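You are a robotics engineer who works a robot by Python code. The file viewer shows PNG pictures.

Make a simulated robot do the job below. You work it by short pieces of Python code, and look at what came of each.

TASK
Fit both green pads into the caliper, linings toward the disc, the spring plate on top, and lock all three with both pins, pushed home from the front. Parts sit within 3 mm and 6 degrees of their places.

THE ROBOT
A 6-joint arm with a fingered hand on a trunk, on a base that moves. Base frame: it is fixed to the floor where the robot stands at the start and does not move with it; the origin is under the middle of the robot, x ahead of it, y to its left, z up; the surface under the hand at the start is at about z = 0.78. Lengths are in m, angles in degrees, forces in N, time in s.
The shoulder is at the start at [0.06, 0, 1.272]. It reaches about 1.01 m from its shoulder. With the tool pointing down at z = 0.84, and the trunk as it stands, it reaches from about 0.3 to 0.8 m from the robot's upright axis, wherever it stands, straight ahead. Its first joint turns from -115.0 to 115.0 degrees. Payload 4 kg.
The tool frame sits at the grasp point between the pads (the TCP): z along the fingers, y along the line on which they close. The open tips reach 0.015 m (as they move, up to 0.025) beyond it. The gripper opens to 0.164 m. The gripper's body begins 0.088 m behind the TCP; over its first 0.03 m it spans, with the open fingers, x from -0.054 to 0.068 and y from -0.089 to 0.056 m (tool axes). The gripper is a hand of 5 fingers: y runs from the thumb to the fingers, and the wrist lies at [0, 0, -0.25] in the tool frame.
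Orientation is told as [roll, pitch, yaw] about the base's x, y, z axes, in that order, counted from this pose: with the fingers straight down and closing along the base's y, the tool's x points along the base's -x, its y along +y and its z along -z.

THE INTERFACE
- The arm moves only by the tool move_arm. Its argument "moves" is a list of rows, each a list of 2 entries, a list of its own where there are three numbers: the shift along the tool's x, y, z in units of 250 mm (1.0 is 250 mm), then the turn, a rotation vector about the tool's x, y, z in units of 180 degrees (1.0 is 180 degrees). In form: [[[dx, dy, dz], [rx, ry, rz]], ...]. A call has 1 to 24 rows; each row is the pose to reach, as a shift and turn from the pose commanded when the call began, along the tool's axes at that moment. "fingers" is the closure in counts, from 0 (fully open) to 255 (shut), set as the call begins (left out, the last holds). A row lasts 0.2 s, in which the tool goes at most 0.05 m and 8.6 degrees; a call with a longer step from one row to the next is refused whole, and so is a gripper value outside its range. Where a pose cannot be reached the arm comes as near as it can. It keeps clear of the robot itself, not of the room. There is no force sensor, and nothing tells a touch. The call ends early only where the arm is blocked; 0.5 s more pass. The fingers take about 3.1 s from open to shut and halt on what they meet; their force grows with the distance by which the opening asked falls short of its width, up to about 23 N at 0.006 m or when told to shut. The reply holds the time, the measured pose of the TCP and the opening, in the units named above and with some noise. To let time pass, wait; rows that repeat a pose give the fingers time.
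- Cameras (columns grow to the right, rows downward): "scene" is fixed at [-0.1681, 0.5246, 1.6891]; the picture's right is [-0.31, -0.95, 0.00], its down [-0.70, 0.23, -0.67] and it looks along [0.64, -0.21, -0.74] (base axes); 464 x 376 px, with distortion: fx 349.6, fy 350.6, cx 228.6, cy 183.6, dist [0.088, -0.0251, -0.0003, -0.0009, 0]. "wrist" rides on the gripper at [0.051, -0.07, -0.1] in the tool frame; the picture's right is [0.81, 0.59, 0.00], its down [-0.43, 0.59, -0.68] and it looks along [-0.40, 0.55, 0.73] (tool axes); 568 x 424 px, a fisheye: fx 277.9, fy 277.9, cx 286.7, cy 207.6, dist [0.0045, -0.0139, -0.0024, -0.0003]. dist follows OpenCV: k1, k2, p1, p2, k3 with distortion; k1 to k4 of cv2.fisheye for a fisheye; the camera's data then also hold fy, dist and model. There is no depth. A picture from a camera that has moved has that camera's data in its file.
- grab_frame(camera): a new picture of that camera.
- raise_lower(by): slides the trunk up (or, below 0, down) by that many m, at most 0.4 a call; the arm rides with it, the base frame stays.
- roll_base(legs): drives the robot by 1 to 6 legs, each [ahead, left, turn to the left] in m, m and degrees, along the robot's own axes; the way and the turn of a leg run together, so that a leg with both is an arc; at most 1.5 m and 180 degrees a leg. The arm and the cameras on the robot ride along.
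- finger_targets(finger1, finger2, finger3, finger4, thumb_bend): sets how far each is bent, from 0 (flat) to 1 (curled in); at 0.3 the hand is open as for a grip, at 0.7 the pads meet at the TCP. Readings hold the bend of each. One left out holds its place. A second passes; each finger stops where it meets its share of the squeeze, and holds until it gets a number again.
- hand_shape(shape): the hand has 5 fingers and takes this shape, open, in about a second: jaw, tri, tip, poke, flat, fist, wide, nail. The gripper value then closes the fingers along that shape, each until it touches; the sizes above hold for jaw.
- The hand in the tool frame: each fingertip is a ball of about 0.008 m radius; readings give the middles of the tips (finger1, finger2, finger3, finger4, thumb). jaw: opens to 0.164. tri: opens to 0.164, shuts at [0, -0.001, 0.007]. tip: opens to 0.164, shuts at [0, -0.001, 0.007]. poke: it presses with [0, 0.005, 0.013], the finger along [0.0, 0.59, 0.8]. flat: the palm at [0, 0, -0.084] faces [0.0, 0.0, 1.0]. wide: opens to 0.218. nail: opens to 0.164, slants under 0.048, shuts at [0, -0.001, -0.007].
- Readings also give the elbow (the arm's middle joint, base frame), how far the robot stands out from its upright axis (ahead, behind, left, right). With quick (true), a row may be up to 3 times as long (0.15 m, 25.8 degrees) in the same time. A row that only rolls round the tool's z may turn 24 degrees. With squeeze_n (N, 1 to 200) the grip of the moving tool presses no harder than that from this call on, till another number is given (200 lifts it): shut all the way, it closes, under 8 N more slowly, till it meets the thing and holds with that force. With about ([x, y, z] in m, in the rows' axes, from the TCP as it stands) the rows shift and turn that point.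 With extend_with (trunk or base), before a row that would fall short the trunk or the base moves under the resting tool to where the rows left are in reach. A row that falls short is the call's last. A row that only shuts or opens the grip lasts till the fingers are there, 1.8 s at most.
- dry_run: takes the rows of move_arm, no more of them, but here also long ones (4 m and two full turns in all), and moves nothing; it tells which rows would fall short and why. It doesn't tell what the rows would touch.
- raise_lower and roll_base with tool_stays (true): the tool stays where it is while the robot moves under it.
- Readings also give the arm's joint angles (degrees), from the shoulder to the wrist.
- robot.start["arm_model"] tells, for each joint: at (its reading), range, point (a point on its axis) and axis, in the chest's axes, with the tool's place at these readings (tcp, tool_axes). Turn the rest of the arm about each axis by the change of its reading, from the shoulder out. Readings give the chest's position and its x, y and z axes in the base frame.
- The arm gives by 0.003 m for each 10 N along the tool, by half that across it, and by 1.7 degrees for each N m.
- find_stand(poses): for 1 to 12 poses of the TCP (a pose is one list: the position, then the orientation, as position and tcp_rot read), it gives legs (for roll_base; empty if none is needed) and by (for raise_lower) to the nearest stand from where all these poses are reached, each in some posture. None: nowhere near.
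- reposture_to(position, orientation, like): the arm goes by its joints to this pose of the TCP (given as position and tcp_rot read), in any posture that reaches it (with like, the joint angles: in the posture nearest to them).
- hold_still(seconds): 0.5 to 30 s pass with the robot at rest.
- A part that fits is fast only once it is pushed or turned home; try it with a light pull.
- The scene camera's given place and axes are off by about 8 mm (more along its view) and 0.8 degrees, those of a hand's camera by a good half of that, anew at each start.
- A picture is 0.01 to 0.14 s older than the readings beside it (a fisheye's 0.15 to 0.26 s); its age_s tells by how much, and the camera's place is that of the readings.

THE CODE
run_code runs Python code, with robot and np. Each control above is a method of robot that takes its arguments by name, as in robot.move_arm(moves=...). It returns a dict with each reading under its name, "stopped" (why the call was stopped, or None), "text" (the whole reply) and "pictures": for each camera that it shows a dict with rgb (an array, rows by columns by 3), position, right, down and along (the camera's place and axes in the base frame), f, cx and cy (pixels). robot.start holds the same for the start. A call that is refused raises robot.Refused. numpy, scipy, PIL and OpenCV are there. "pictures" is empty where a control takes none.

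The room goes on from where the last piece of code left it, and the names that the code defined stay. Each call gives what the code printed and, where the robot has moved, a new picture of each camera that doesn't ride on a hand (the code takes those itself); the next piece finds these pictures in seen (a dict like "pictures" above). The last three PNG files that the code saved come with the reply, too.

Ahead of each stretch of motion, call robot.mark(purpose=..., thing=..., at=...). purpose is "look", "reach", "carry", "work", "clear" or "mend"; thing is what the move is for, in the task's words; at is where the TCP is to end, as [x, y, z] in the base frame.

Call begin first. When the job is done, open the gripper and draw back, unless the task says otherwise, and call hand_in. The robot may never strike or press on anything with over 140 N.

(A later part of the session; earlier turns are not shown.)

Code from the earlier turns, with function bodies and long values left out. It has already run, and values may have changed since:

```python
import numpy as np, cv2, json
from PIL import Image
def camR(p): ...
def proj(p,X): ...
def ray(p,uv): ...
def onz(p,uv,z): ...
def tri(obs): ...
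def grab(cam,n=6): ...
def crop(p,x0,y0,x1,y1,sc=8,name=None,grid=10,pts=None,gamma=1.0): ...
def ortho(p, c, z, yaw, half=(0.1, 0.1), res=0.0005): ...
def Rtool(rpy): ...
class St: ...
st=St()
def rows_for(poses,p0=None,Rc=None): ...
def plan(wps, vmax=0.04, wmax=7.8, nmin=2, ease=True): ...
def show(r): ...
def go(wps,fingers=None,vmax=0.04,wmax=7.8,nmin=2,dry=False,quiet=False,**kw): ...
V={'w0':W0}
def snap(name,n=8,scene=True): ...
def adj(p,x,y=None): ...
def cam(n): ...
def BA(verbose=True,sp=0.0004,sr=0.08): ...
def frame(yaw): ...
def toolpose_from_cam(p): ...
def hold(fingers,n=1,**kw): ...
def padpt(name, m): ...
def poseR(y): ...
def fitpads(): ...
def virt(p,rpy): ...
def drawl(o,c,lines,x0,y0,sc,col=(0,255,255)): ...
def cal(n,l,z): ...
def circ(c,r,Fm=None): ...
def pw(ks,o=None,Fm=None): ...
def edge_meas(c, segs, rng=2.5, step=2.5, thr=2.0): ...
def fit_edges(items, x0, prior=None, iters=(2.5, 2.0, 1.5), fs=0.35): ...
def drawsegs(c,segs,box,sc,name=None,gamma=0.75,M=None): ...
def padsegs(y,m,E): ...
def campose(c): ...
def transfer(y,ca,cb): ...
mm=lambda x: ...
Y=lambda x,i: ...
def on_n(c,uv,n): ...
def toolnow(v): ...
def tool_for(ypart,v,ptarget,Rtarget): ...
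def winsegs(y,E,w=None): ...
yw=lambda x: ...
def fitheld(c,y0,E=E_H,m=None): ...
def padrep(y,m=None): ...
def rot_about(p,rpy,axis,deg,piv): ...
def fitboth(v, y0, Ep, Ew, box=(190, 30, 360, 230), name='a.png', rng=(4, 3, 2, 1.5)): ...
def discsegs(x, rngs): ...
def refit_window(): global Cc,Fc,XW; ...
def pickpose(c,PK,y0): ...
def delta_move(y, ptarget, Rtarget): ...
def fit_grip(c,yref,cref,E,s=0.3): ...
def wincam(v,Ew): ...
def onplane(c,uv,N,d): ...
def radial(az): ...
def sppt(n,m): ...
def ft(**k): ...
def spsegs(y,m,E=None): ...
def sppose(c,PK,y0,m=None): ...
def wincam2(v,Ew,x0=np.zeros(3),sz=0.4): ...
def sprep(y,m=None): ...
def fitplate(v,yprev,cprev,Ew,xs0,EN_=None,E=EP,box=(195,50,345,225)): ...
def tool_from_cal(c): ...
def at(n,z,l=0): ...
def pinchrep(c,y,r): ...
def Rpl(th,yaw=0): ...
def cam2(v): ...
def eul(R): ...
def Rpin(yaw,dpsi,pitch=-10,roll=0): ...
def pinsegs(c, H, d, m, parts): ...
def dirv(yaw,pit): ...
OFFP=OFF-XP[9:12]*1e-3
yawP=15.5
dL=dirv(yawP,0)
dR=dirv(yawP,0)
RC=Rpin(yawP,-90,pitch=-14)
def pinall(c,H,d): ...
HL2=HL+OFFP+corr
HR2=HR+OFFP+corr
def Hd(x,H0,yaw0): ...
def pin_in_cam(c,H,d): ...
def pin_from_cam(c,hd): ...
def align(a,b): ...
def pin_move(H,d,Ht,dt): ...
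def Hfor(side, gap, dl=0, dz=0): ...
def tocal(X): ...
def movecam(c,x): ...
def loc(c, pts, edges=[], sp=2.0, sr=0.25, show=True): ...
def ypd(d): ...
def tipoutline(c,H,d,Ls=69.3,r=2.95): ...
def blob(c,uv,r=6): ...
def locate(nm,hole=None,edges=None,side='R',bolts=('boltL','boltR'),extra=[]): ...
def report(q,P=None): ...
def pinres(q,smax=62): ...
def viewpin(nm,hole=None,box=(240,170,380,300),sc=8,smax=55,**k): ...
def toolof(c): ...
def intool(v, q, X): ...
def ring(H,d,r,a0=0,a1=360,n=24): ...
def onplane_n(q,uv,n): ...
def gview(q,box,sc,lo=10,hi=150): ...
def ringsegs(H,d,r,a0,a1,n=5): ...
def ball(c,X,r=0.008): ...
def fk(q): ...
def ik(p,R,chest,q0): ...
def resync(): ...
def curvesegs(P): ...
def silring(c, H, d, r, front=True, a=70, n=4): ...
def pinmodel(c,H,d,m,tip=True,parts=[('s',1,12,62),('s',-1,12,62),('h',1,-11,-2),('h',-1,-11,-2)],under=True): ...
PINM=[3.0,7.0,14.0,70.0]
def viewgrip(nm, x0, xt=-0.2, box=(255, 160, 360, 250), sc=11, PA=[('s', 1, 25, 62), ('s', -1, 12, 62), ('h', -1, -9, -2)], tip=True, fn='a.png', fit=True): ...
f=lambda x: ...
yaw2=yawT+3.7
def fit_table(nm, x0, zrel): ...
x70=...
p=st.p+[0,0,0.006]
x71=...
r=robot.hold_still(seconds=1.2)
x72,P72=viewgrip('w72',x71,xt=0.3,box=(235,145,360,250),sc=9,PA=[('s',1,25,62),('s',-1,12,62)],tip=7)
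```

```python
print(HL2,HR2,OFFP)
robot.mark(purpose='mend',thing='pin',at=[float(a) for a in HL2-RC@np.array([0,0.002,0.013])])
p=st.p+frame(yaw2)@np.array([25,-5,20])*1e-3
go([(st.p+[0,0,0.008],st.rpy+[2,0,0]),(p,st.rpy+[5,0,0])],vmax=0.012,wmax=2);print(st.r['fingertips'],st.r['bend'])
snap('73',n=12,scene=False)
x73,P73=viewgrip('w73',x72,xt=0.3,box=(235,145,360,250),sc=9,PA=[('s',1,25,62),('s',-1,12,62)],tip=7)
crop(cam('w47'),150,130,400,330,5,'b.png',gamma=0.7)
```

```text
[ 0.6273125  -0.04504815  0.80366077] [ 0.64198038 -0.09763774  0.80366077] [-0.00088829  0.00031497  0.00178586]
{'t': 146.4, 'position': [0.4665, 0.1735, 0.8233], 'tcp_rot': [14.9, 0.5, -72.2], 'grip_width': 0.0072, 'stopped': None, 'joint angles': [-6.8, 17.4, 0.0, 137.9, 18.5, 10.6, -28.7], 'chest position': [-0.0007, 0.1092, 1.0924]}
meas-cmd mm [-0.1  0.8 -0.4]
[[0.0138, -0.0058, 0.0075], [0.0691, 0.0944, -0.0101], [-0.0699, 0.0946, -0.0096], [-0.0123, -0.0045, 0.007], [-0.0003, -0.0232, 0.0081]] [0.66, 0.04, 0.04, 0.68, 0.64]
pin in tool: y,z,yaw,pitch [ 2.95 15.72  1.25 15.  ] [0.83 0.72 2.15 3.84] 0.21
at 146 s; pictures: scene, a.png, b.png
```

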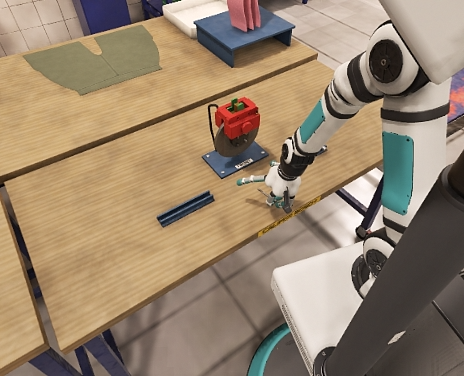

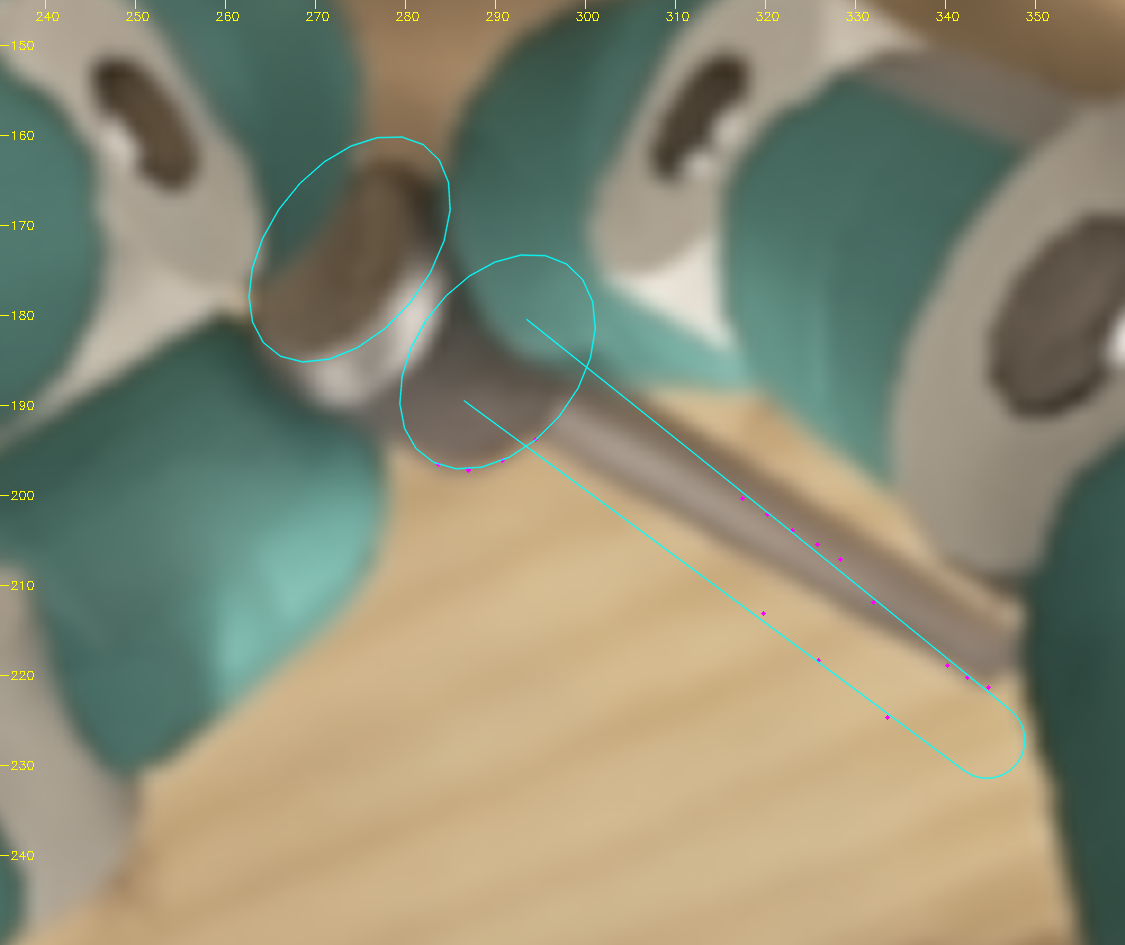

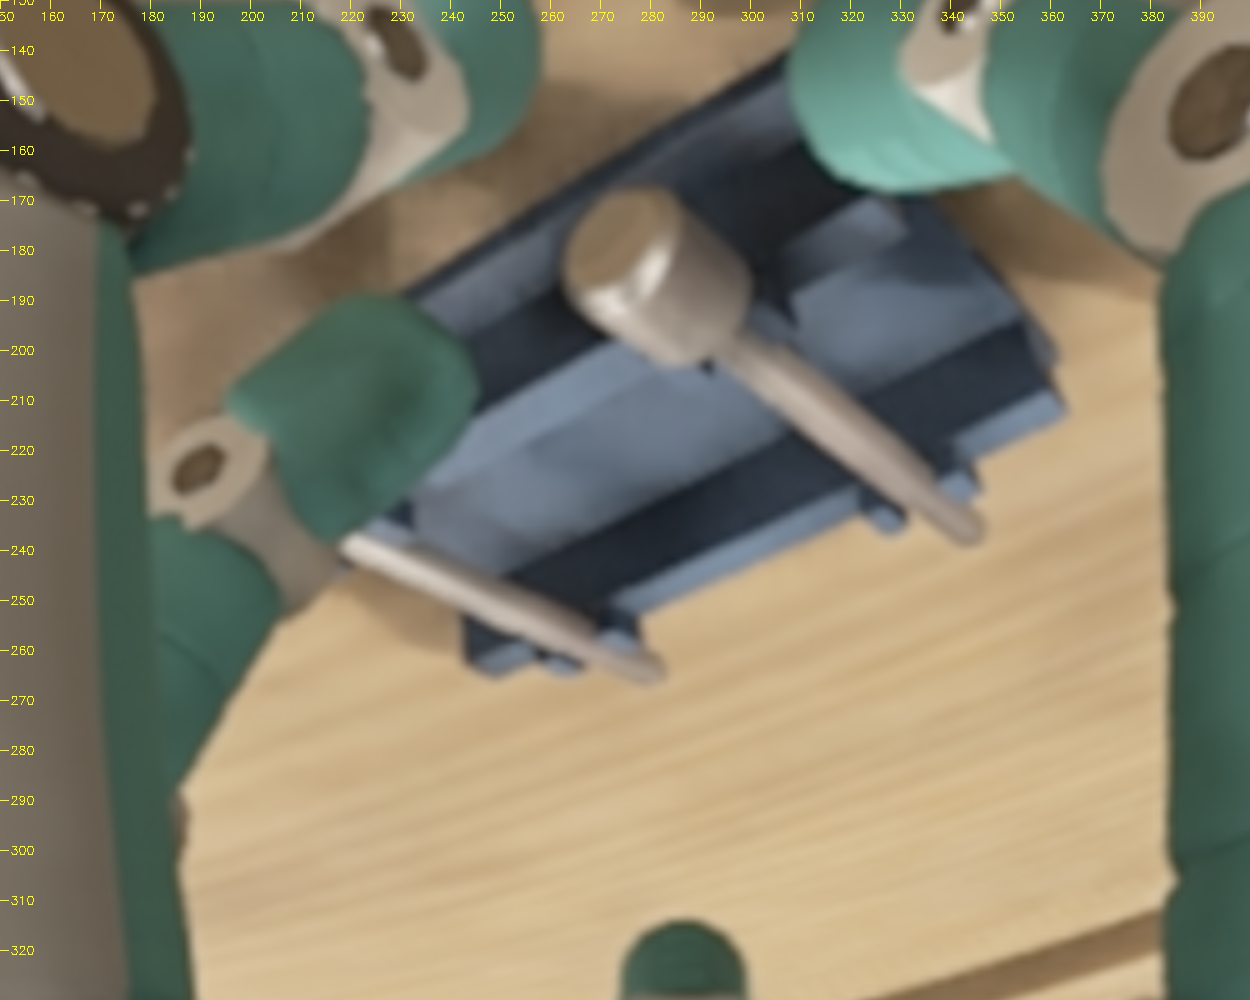

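```python
x73,P73=viewgrip('w73',[2.0,14.3,2.8,21.5],xt=0.6,box=(235,145,360,250),sc=9,PA=[('s',1,25,62),('s',-1,12,62)],tip=9,fn='b.png')
RH=Rpin(yawP-2.0,-90,pitch=-18)
pH=HL2-0.003*dL+[0,0,0.028]-RH@np.array([0.6,x73[0],x73[1]])*1e-3
W=[(st.p+(pH-st.p)*[0.3,0.3,0.7],(st.rpy+eul(RH))/2),(pH,eul(RH))]
t=robot.dry_run(moves=rows_for([(a,Rtool(b)) for a,b in W]))['text'];print(t)
if t.startswith('every'):
    go(W,vmax=0.03);print(st.r['fingertips'],st.r['bend'])
    snap('74',n=12,scene=False);c=cam('w74')
    o=crop(c,220,110,380,270,7,gamma=0.7);drawl(o,c,[tipoutline(c,HL2,dL,70,3),ring(HL2,dL,7),tipoutline(c,HR2,dR,70,3),ring(HR2,dR,7)],220,110,7);Image.fromarray(o).save('a.png')
    crop(c,0,0,568,424,2,'c.png',grid=40)
```

```text
pin in tool: y,z,yaw,pitch [ 1.2  14.12  3.42 21.43] [0.41 0.45 0.28 0.21] 0.13
every row is in reach
fingertips at the last pose, as now bent (base frame): [[0.613, -0.035, 0.834], [0.687, 0.039, 0.882], [0.719, -0.095, 0.882], [0.62, -0.06, 0.835], [0.599, -0.052, 0.828]]
{'t': 149.5, 'position': [0.6182, -0.0474, 0.844], 'tcp_rot': [18.1, 0.3, -76.8], 'grip_width': 0.0072, 'stopped': None, 'joint angles': [20.0, 32.8, 0.0, 107.4, 23.1, 26.5, -52.8], 'chest position': [0.0021, 0.1089, 1.092]}
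meas-cmd mm [-1.   0.3 -0.7]
[[0.0138, -0.0058, 0.0075], [0.0691, 0.0944, -0.0101], [-0.0699, 0.0946, -0.0096], [-0.0124, -0.0044, 0.0063], [-0.0003, -0.0232, 0.0081]] [0.66, 0.04, 0.04, 0.68, 0.64]
at 150 s; pictures: scene, b.png, a.png, c.png
```

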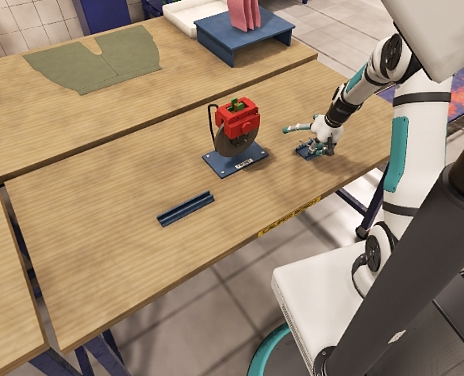

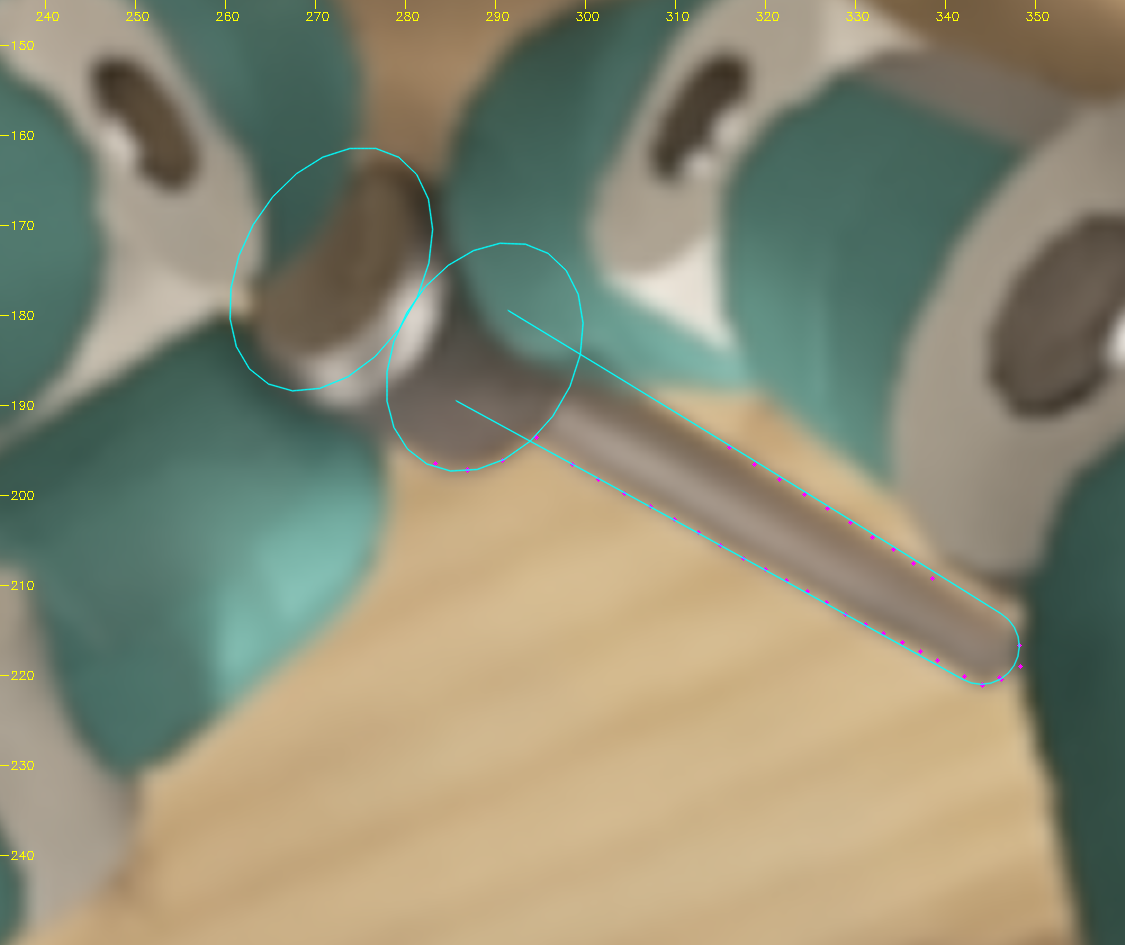

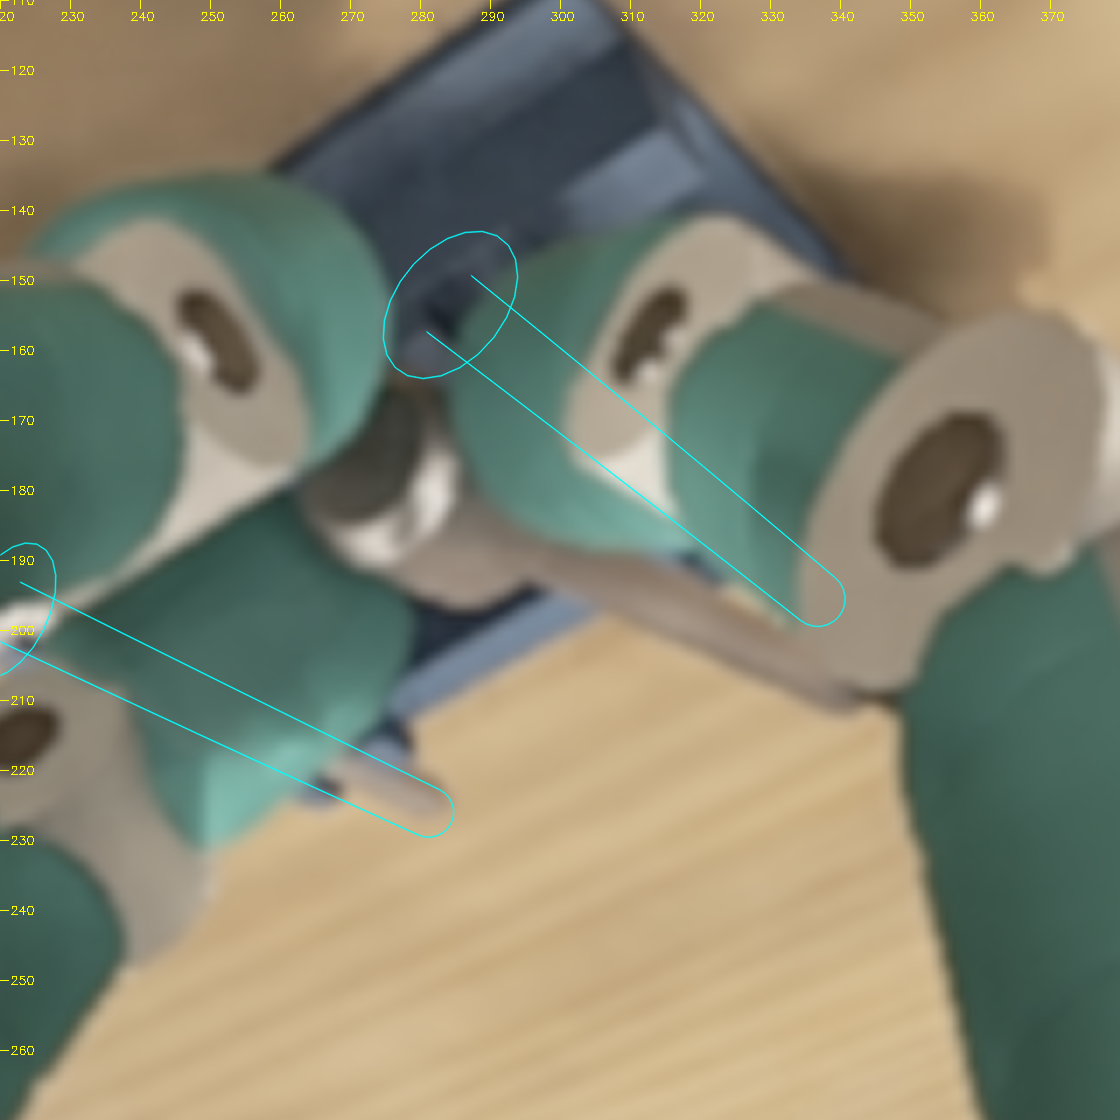

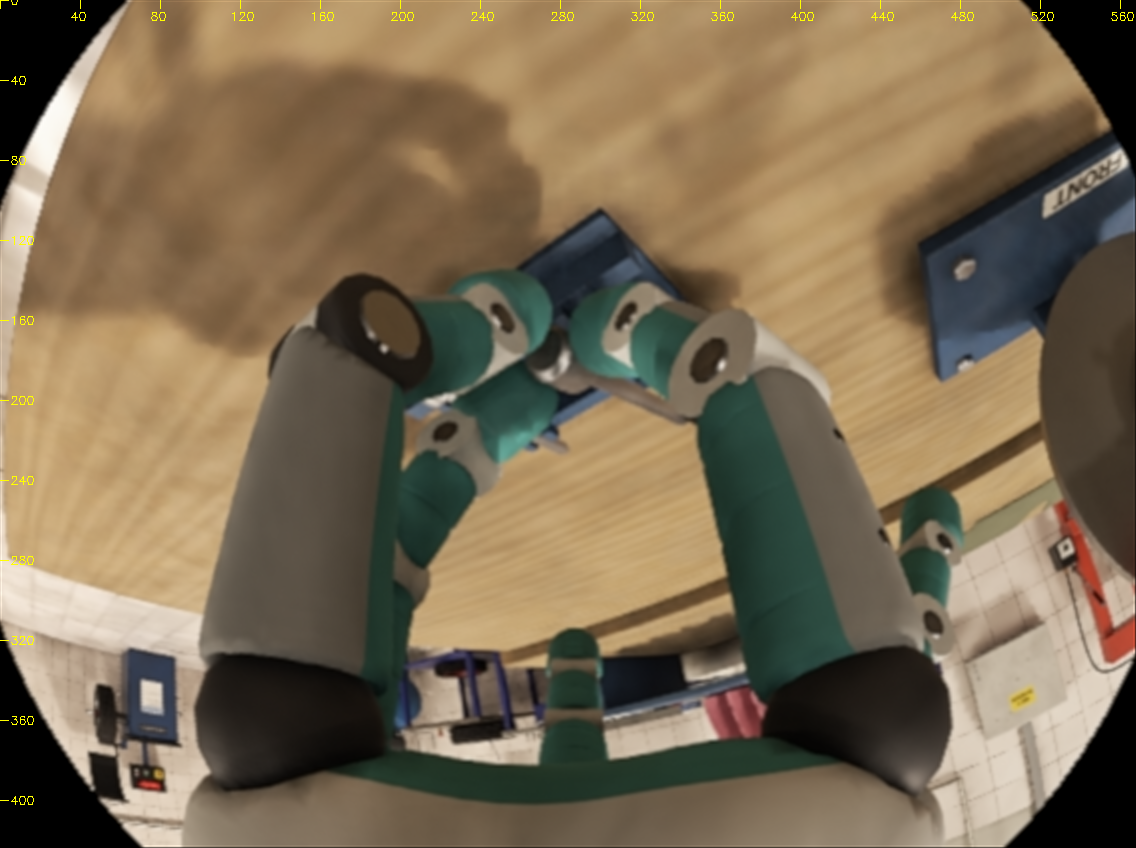

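```python
c47=cam('w47')
f=lambda x:(HL2+frame(yawP)@x[:3]*1e-3,dirv(yawP+x[3],0))
x,sd,e,M=fit_edges([(c47,lambda x:pinmodel(c47,*f(x),PINM,parts=[('s',1,12,45),('s',-1,12,45),('h',-1,-9,-2),('h',1,-9,-2)]))],[-0.5,0,-0.5,0],iters=(2,1.5,1.0));print(x.round(2),sd.round(2),round(e,2),intool('w47',c47,f(x)[0]).round(1))
HL3,dL3=f(x);FR=frame(yawP+x[3])
def rk(s,l,z): return HL3+FR@np.array([s,l,z])*1e-3
def tork(X): return (FR.T@(np.array(X)-HL3))*1000
o=drawsegs(c47,[],(225,155,370,275),8,M=M[0],gamma=0.6);drawl(o,c47,[tipoutline(c47,HL3,dL3,70,3),ring(HL3,dL3,7)],225,155,8);Image.fromarray(o).save('a.png')
crop(cam('w46'),180,90,360,240,6.5,'b.png',gamma=0.6)
x74,P74=viewgrip('w74',[1.0,14.8,3.6,27],xt=0.6,box=(235,145,360,250),sc=9,PA=[('s',1,30,45),('s',-1,12,62)],tip=5,fn='c.png')
```

```text
[-0.85 -0.63 -2.29 -0.38] [0.93 0.39 0.63 0.15] 0.15 [-0.1  1.8 10. ]
pin in tool: y,z,yaw,pitch [ 1.27 15.01  2.96 27.28] [0.59 0.63 0.48 0.28] 0.07
at 150 s; pictures: a.png, b.png, c.png
```

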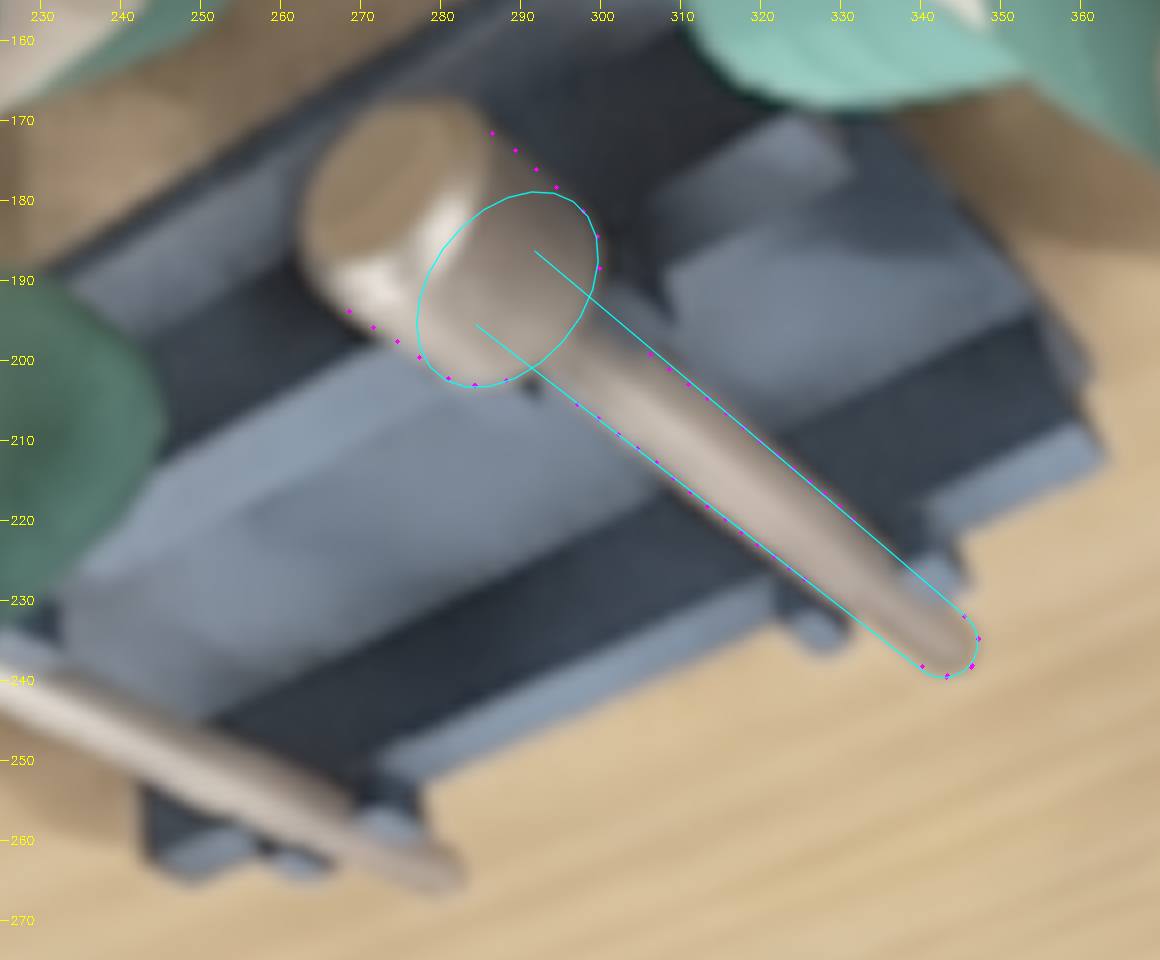

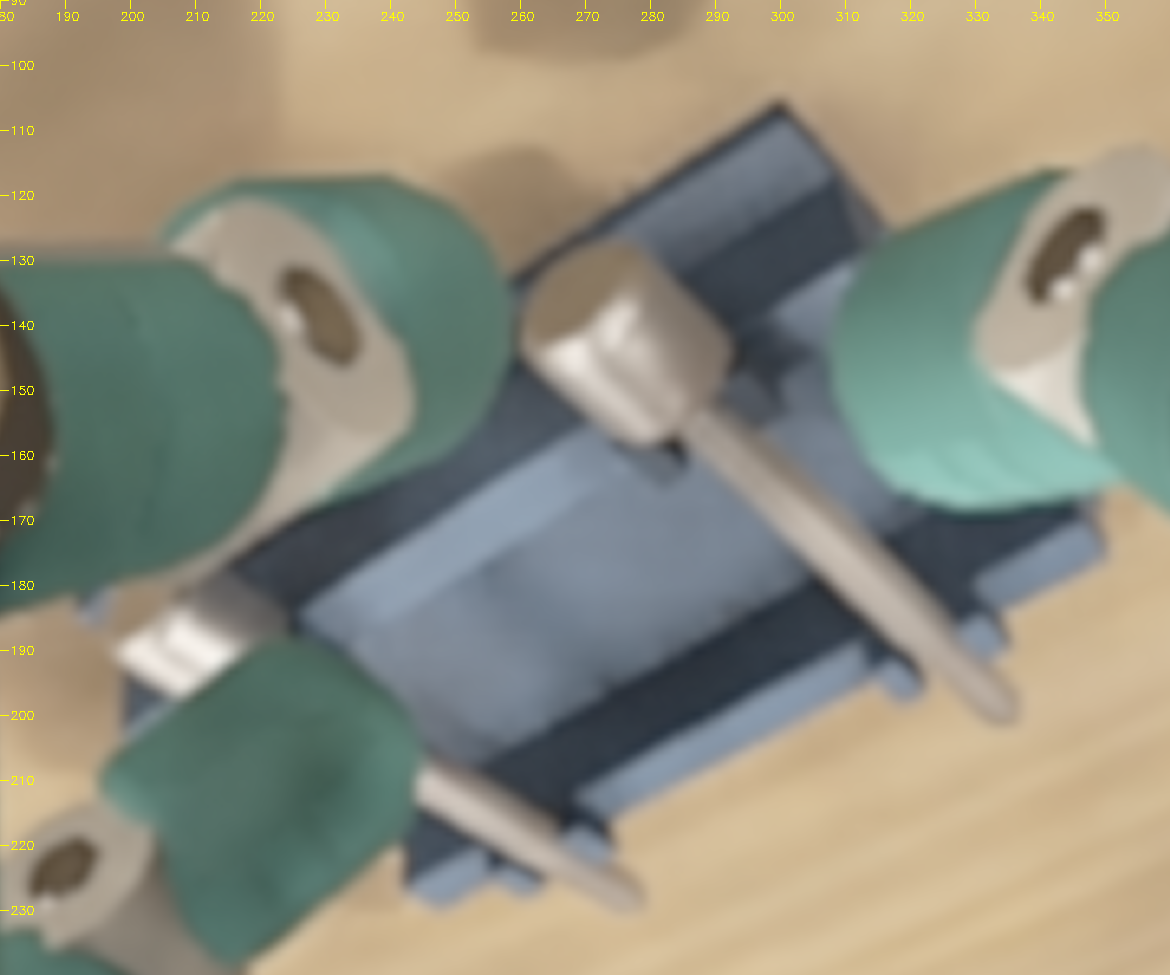

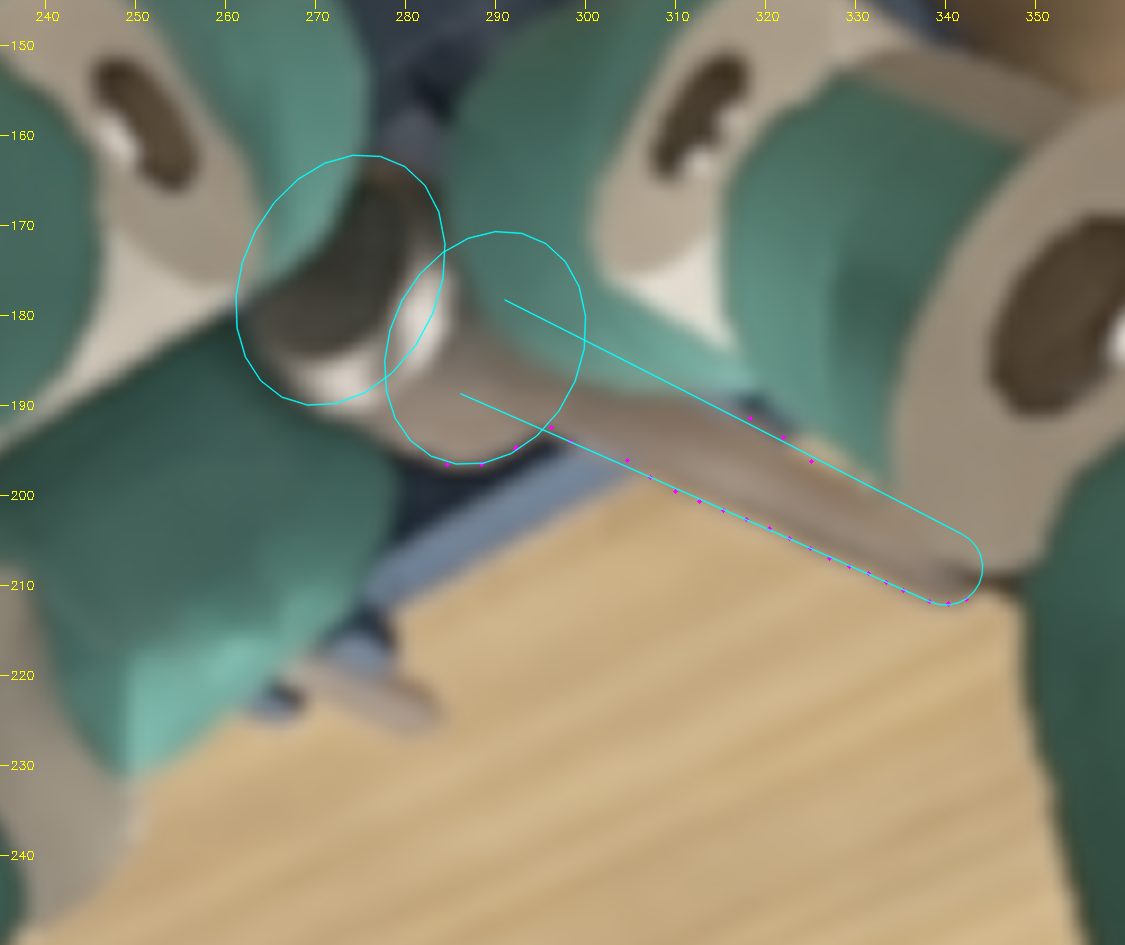

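```python
z0=HL3[2]
F47={'fwNL':((324,169),-3),'fwFL':((331.5,177),-3),'rwNL':((358,208.5),-3),'rwFL':((363,213),-3),'rwN_R':((272.5,249.5),-3),'tipR':((279.7,263.7),0)}
RK={k:onz(c47,[uv],z0+dz*1e-3)[0] for k,(uv,dz) in F47.items()}
for k in RK: print(k,tork(RK[k]).round(1))
for dz in (0,2,4):
    print(dz,[tork(onz(c47,[uv],z0+dz*1e-3)[0]).round(1) for uv in [(327.3,234),(342,227.3),(273.5,258.3),(262.5,263)]])
c74=cam('w74')
pts=[(RK['fwNL'],(315,128.3),0.7),(RK['fwFL'],(320.5,135),0.7),(RK['tipR'],(280.5,223.5),0.5),(RK['rwN_R'],(275.5,209),0.8)]
q74,_=loc(c74,pts,sp=2.0,sr=0.2)
H,d=pin_from_cam(q74,P74);print(tork(H).round(1),tork(H+d*0.067).round(1),FR.T@d)
```

```text
fwNL [ 2. 21. -3.]
fwFL [10.1 21.1 -3. ]
rwNL [48.9 20.3 -3. ]
rwFL [56.5 20.8 -3. ]
rwN_R [ 49.4 -47.6  -3. ]
tipR [ 67.9 -55.2   0. ]
0 [array([56.2, -6.8,  0. ]), array([56.4,  4.3,  0. ]), array([ 56.4, -52.4,   0. ]), array([ 56.3, -62.9,   0. ])]
2 [array([52.7, -5.5,  2. ]), array([52.9,  5.4,  2. ]), array([ 52.9, -50.1,   2. ]), array([ 52.8, -60.3,   2. ])]
4 [array([49.3, -4.2,  4. ]), array([49.4,  6.5,  4. ]), array([ 49.4, -47.7,   4. ]), array([ 49.3, -57.7,   4. ])]
loc [-0.31 -1.72  0.19 -0.01  0.01 -0.02] sd [0.97 0.75 1.06 0.19 0.19 0.18] [array([-0.8, -0.2]), array([0.9, 0.4]), array([ 0.3, -0.1]), array([-2.,  0.])]
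[-3.3 -1.  27.2] [62.8 -0.1 16.2] [ 0.98645737  0.01443069 -0.16338177]
at 150 s; pictures: none, as the robot has not moved
```

```python
p=st.p+FR@np.array([0.3,0.7,-27.6])*1e-3
robot.mark(purpose='mend',thing='pin',at=[float(a) for a in p])
go([(st.p+FR@np.array([0.3,0.7,-12])*1e-3,st.rpy),(p,st.rpy)],vmax=0.006,squeeze_n=200)
snap('75',n=8,scene=False);c=cam('w75')
o=crop(c,220,130,380,280,7,gamma=0.7);drawl(o,c,[tipoutline(c,HL3,dL3,70,3),ring(HL3,dL3,7)],220,130,7);Image.fromarray(o).save('a.png')
print(st.r['fingertips'])
```

```text
{'t': 151.0, 'position': [0.619, -0.0468, 0.8159], 'tcp_rot': [18.1, 0.3, -76.9], 'grip_width': 0.0022, 'stopped': None, 'joint angles': [19.9, 36.0, 0.0, 107.1, 25.6, 23.8, -55.4], 'chest position': [0.0022, 0.1089, 1.092]}
meas-cmd mm [-0.3  0.2 -1.2]
[[0.0122, -0.0057, 0.0068], [0.0691, 0.0944, -0.0101], [-0.0699, 0.0946, -0.0096], [-0.0107, -0.004, 0.0069], [0.0001, -0.0181, 0.0065]]
at 151 s; pictures: scene, a.png
```

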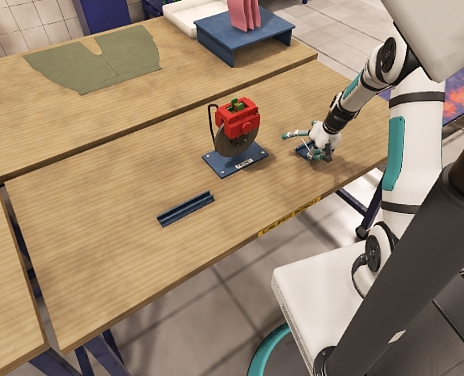

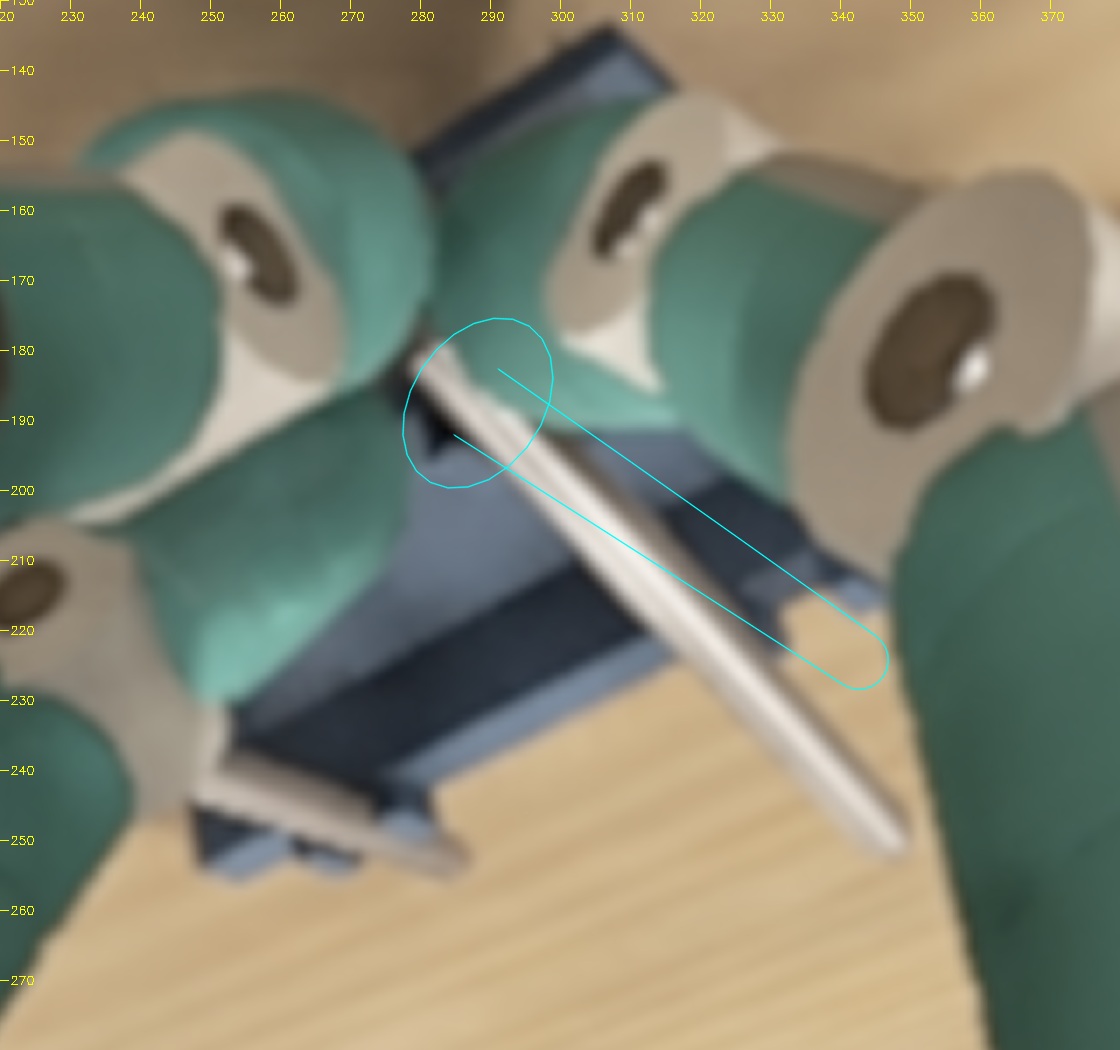

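```python
snap('76',n=12);c=cam('w76')
pts=[(RK['tipR'],(283.7,252.3),0.5),(RK['rwN_R'],(275.5,240.5),0.8)]
q76,_=loc(c,pts,sp=1.5,sr=0.2)
def onl(q,uv,l=0):
    pc=np.array(q['position']);r=ray(q,np.array(uv,float)).ravel();nn=FR[:,1];t=((rk(0,l,0)-pc)@nn)/(r@nn);return pc+r*t
for l in (0,2,-2):
    A=tork(onl(q76,(283,183.5),l));B=tork(onl(q76,(346.3,249),l));print(l,A.round(1),B.round(1),np.linalg.norm(B-A),np.degrees(np.arctan2(B[2]-A[2],B[0]-A[0])))
p,R=toolof(V['w76']);print([tork(p+R@np.array(t)+(q76['position']-c['position'])).round(1) for t in st.r['fingertips']])
ims=[crop(cam(nm),292,128,336,166,14,grid=5,gamma=0.7) for nm in ['s44','s76']]
Image.fromarray(np.hstack(ims)).save('b.png')
crop(c,255,150,335,230,12,'a.png',gamma=0.5)
print(proj(cam('s76'),[onl(q76,(346.3,249),0),rk(67,0,0),rk(0,0,0)]))
```

```text
loc [-0.02 -0.4   0.69 -0.04 -0.05 -0.04] sd [1.26 1.02 0.99 0.2  0.19 0.19] [array([-0.2,  0.3]), array([ 0.4, -0.7])]
0 [-5.1  0.   1.1] [56.8 -0.  23.4] 65.774419554237 19.798607019654078
2 [-8.6  2.   4.2] [51.   2.  25.7] 63.443781867430985 19.798607019654153
-2 [-1.6 -2.  -1.9] [62.5 -2.  21.2] 68.10505724104293 19.79860701965413
[array([-11.1,  13.7,   6.4]), array([80.9, 67.1, 53.5]), array([ 76.4, -71.8,  52.2]), array([-10.2,  -9.3,   6.7]), array([-23.4,   2. ,   2.8])]
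[[301.38271044 139.89537284]
 [298.64551963 143.25044528]
 [311.05839501 153.31657475]]
at 151 s; pictures: b.png, a.png
```

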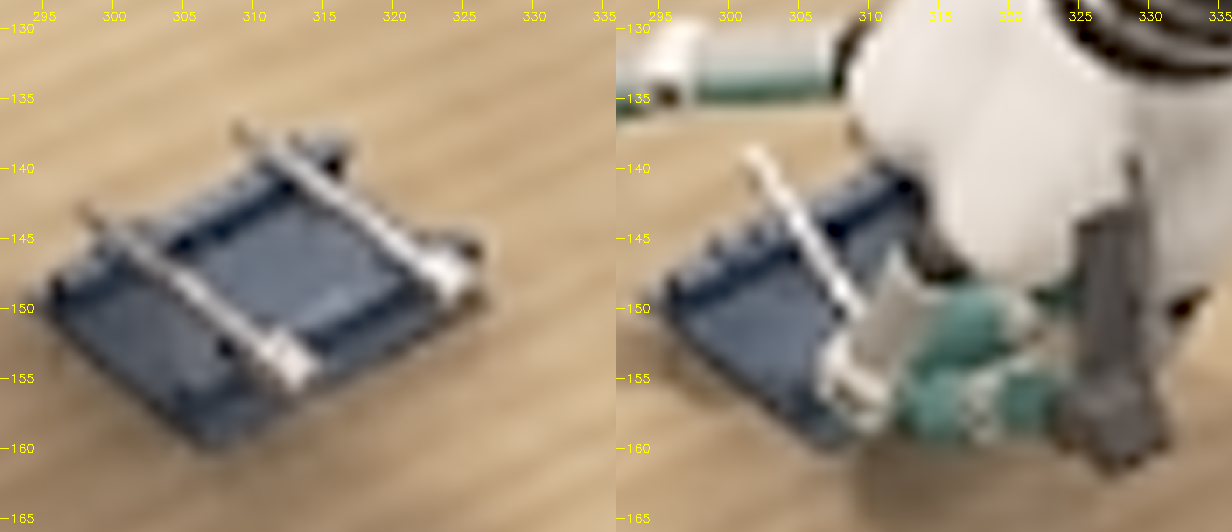

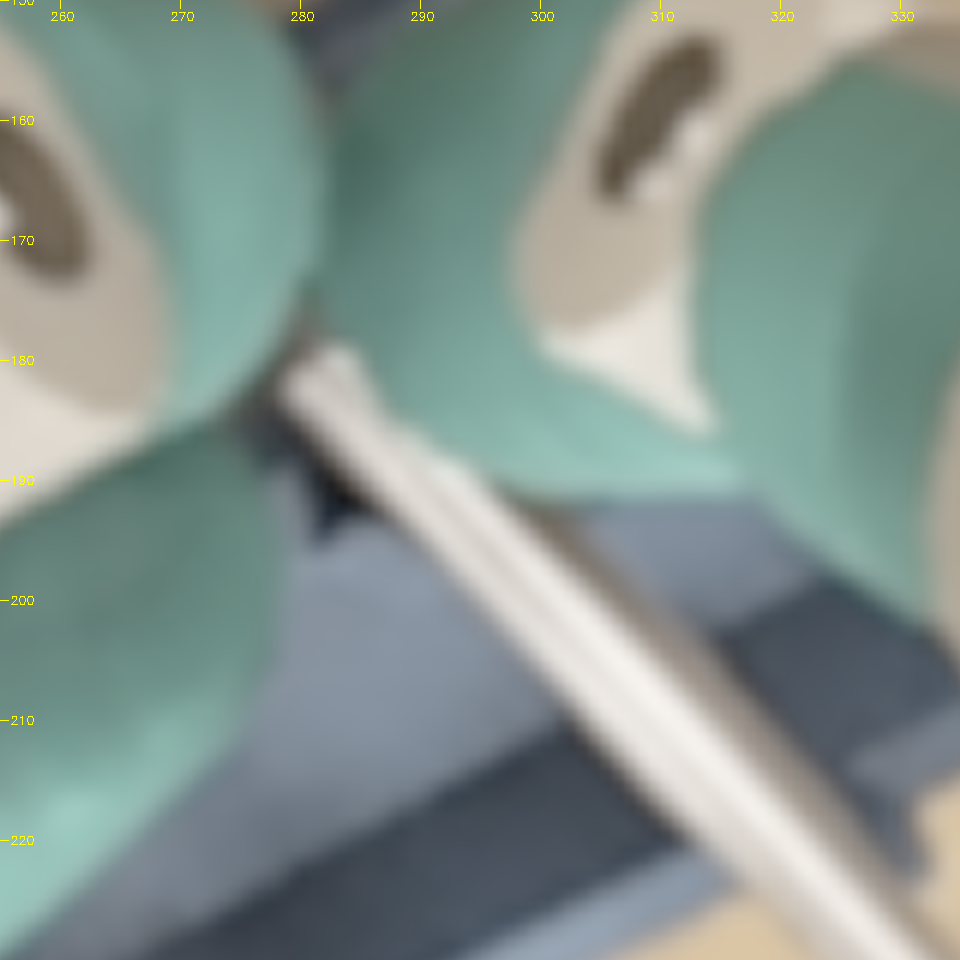

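```python
p=st.p+FR@np.array([-0.5,-0.5,4.5])*1e-3
robot.mark(purpose='mend',thing='pin',at=[float(a) for a in p])
go([(p,st.rpy)],vmax=0.0015)
snap('77',n=6,scene=False)
ft(finger1=0.61,finger4=0.61,thumb_bend=0.59)
snap('78',n=12,scene=False)
ims=[]
for nm in ('w77','w78'):
    c=cam(nm);o=crop(c,220,130,380,280,4,gamma=0.7);drawl(o,c,[tipoutline(c,HL3,dL3,70,3),ring(HL3,dL3,7)],220,130,4);ims.append(o)
Image.fromarray(np.hstack(ims)).save('a.png')
```

```text
{'t': 152.2, 'position': [0.619, -0.0479, 0.8202], 'tcp_rot': [18.1, 0.3, -76.7], 'grip_width': 0.0022, 'stopped': None, 'joint angles': [20.0, 35.4, 0.0, 107.3, 25.2, 24.2, -55.1], 'chest position': [0.0021, 0.1089, 1.092]}
meas-cmd mm [ 0.  -0.3 -1.4]
{'t': 153.2, 'position': [0.6189, -0.0479, 0.82], 'tcp_rot': [18.1, 0.4, -76.7], 'grip_width': 0.018, 'stopped': None, 'joint angles': [20.0, 35.5, 0.0, 107.3, 25.3, 24.2, -55.1], 'chest position': [0.0021, 0.1089, 1.092]}
[[0.0238, -0.008, 0.0076], [0.0691, 0.0944, -0.0101], [-0.0699, 0.0946, -0.0096], [-0.0244, -0.0075, 0.0073], [0.0007, -0.0305, 0.006]] [0.61, 0.04, 0.04, 0.61, 0.59]
at 153 s; pictures: scene, a.png
```

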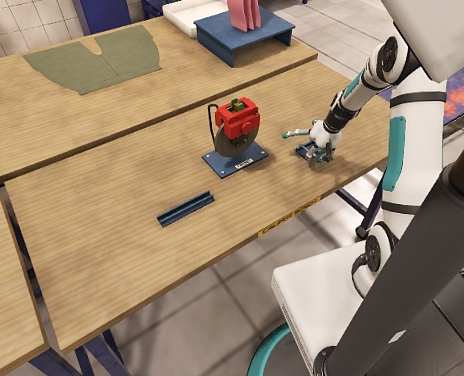

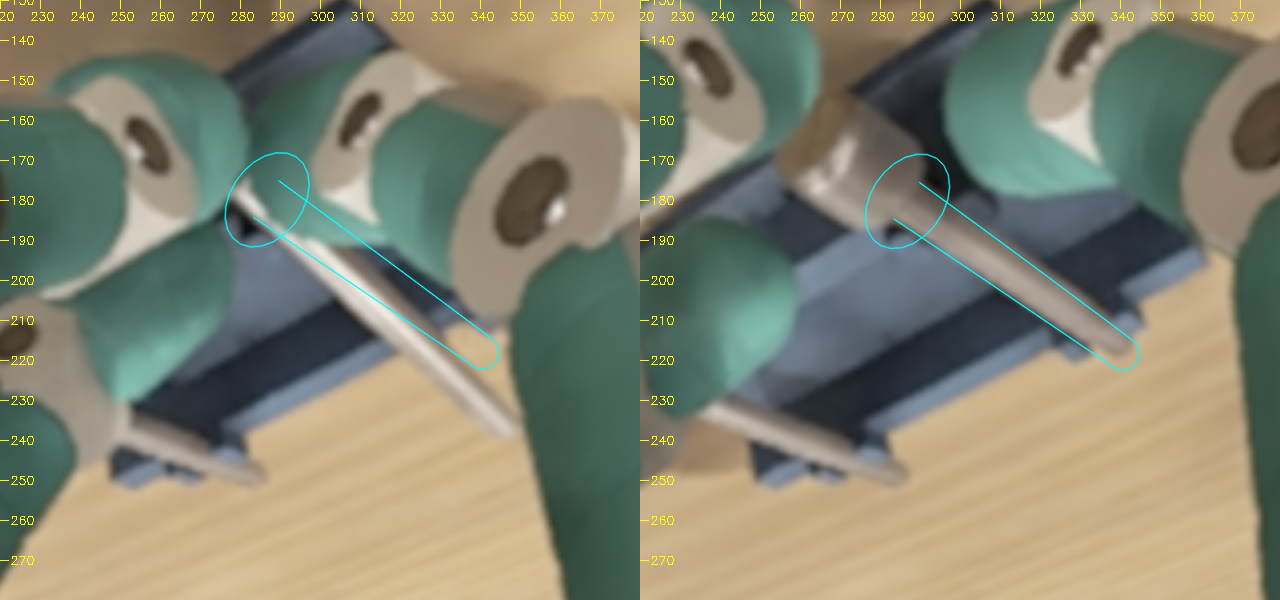

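```python
c=cam('w78')
def fit_rack(nm,H0,x0,box=(235,135,365,250),PA=[('s',1,12,45),('s',-1,12,45),('h',-1,-9,-2),('h',1,-9,-2)],sz=1.5,tip=True):
    c=cam(nm);f=lambda x:(H0+FR@x[:3]*1e-3,dirv(ypd(FR[:,0])[0]+x[3],0))
    x,sd,e,M=fit_edges([(c,lambda x:pinmodel(c,*f(x),PINM,parts=PA,tip=tip))],x0,prior=lambda x:[(x[2]-x0[2])/sz*0.5],iters=(2.5,1.5,1.0));H,d=f(x)
    p,R=toolof(V[nm]);dt=R.T@d
    print(x.round(2),sd.round(2),round(e,2),'H in tool',intool(nm,c,H).round(1),'yaw,pitch in tool',np.degrees([np.arctan2(dt[0],dt[1]),np.arcsin(dt[2])]).round(2))
    o=drawsegs(c,[],box,9,M=M[0],gamma=0.7);drawl(o,c,[tipoutline(c,H,d,70,3),ring(H,d,7),ring(H-d*0.014,d,7)],box[0],box[1],9);Image.fromarray(o).save('a.png')
    return intool(nm,c,H),dt
Ht,dt=fit_rack('w78',HL3,[-5,0,0,0])
```

```text
[-7.46  0.77  1.03  0.91] [0.9  0.41 0.65 0.17] 0.16 H in tool [-0.8 -4.7 17. ] yaw,pitch in tool [ 2.82 17.93]
at 153 s; pictures: a.png
```

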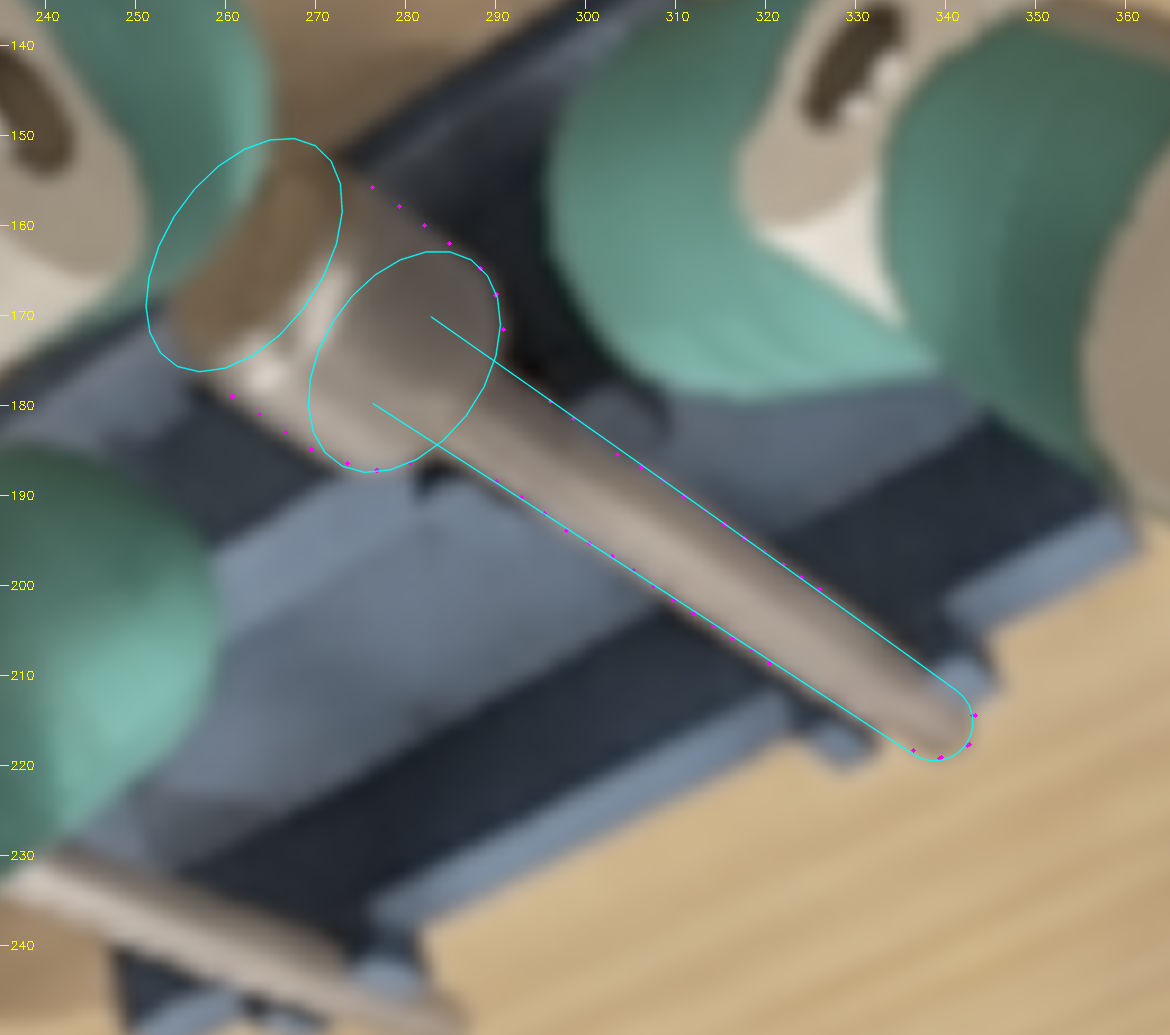

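```python
def to_grip(Ht,dt,Hgoal,pitch):
    # move the commanded pose so that the pin (Ht mm, dt in the present tool frame) comes to Hgoal with the given pitch
    Hw=st.p+st.R@Ht*1e-3;dw=st.R@dt
    Rn=Rpin(ypd(dw)[0],-90,pitch=-(pitch+ypd(dw)[1]))
    return Hw-Rn@np.array(Hgoal)*1e-3,eul(Rn)
p,e=to_grip(Ht,dt,[-0.2,1.7,7.8],16);print(p,e,FR.T@(p-st.p)*1000)
robot.mark(purpose='mend',thing='pin',at=[float(a) for a in p])
go([(p,e)],vmax=0.004)
print(st.r['fingertips'])
snap('79',n=12,scene=False)
c=cam('w79');pp,R=toolof(V['w79']);H0=pp+R@np.array([-0.2,1.7,7.8])*1e-3
Ht,dt=fit_rack('w79',H0,[0,0,0,0.9],box=(235,145,365,255))
```

```text
[ 0.61618723 -0.04900871  0.81099928] [ 16.04695746   0.         -73.81990624] [ -3.05600545  -0.65750942 -10.61670481]
{'t': 154.2, 'position': [0.6141, -0.0492, 0.8098], 'tcp_rot': [16.3, 0.4, -74.1], 'grip_width': 0.0181, 'stopped': None, 'joint angles': [20.2, 37.1, 0.0, 105.9, 23.5, 25.7, -56.3], 'chest position': [0.0023, 0.1088, 1.092]}
meas-cmd mm [-2.1 -0.2 -1.2]
[[0.0246, -0.0073, 0.0067], [0.0691, 0.0944, -0.0101], [-0.0699, 0.0946, -0.0096], [-0.025, -0.0077, 0.0069], [0.0007, -0.0305, 0.006]]
[-10.44   3.73   5.71  -1.43] [1.08 0.4  0.64 0.22] 0.19 H in tool [ 3.7 -6.7 -0.6] yaw,pitch in tool [-2.33 16.23]
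at 154 s; pictures: scene, a.png
```

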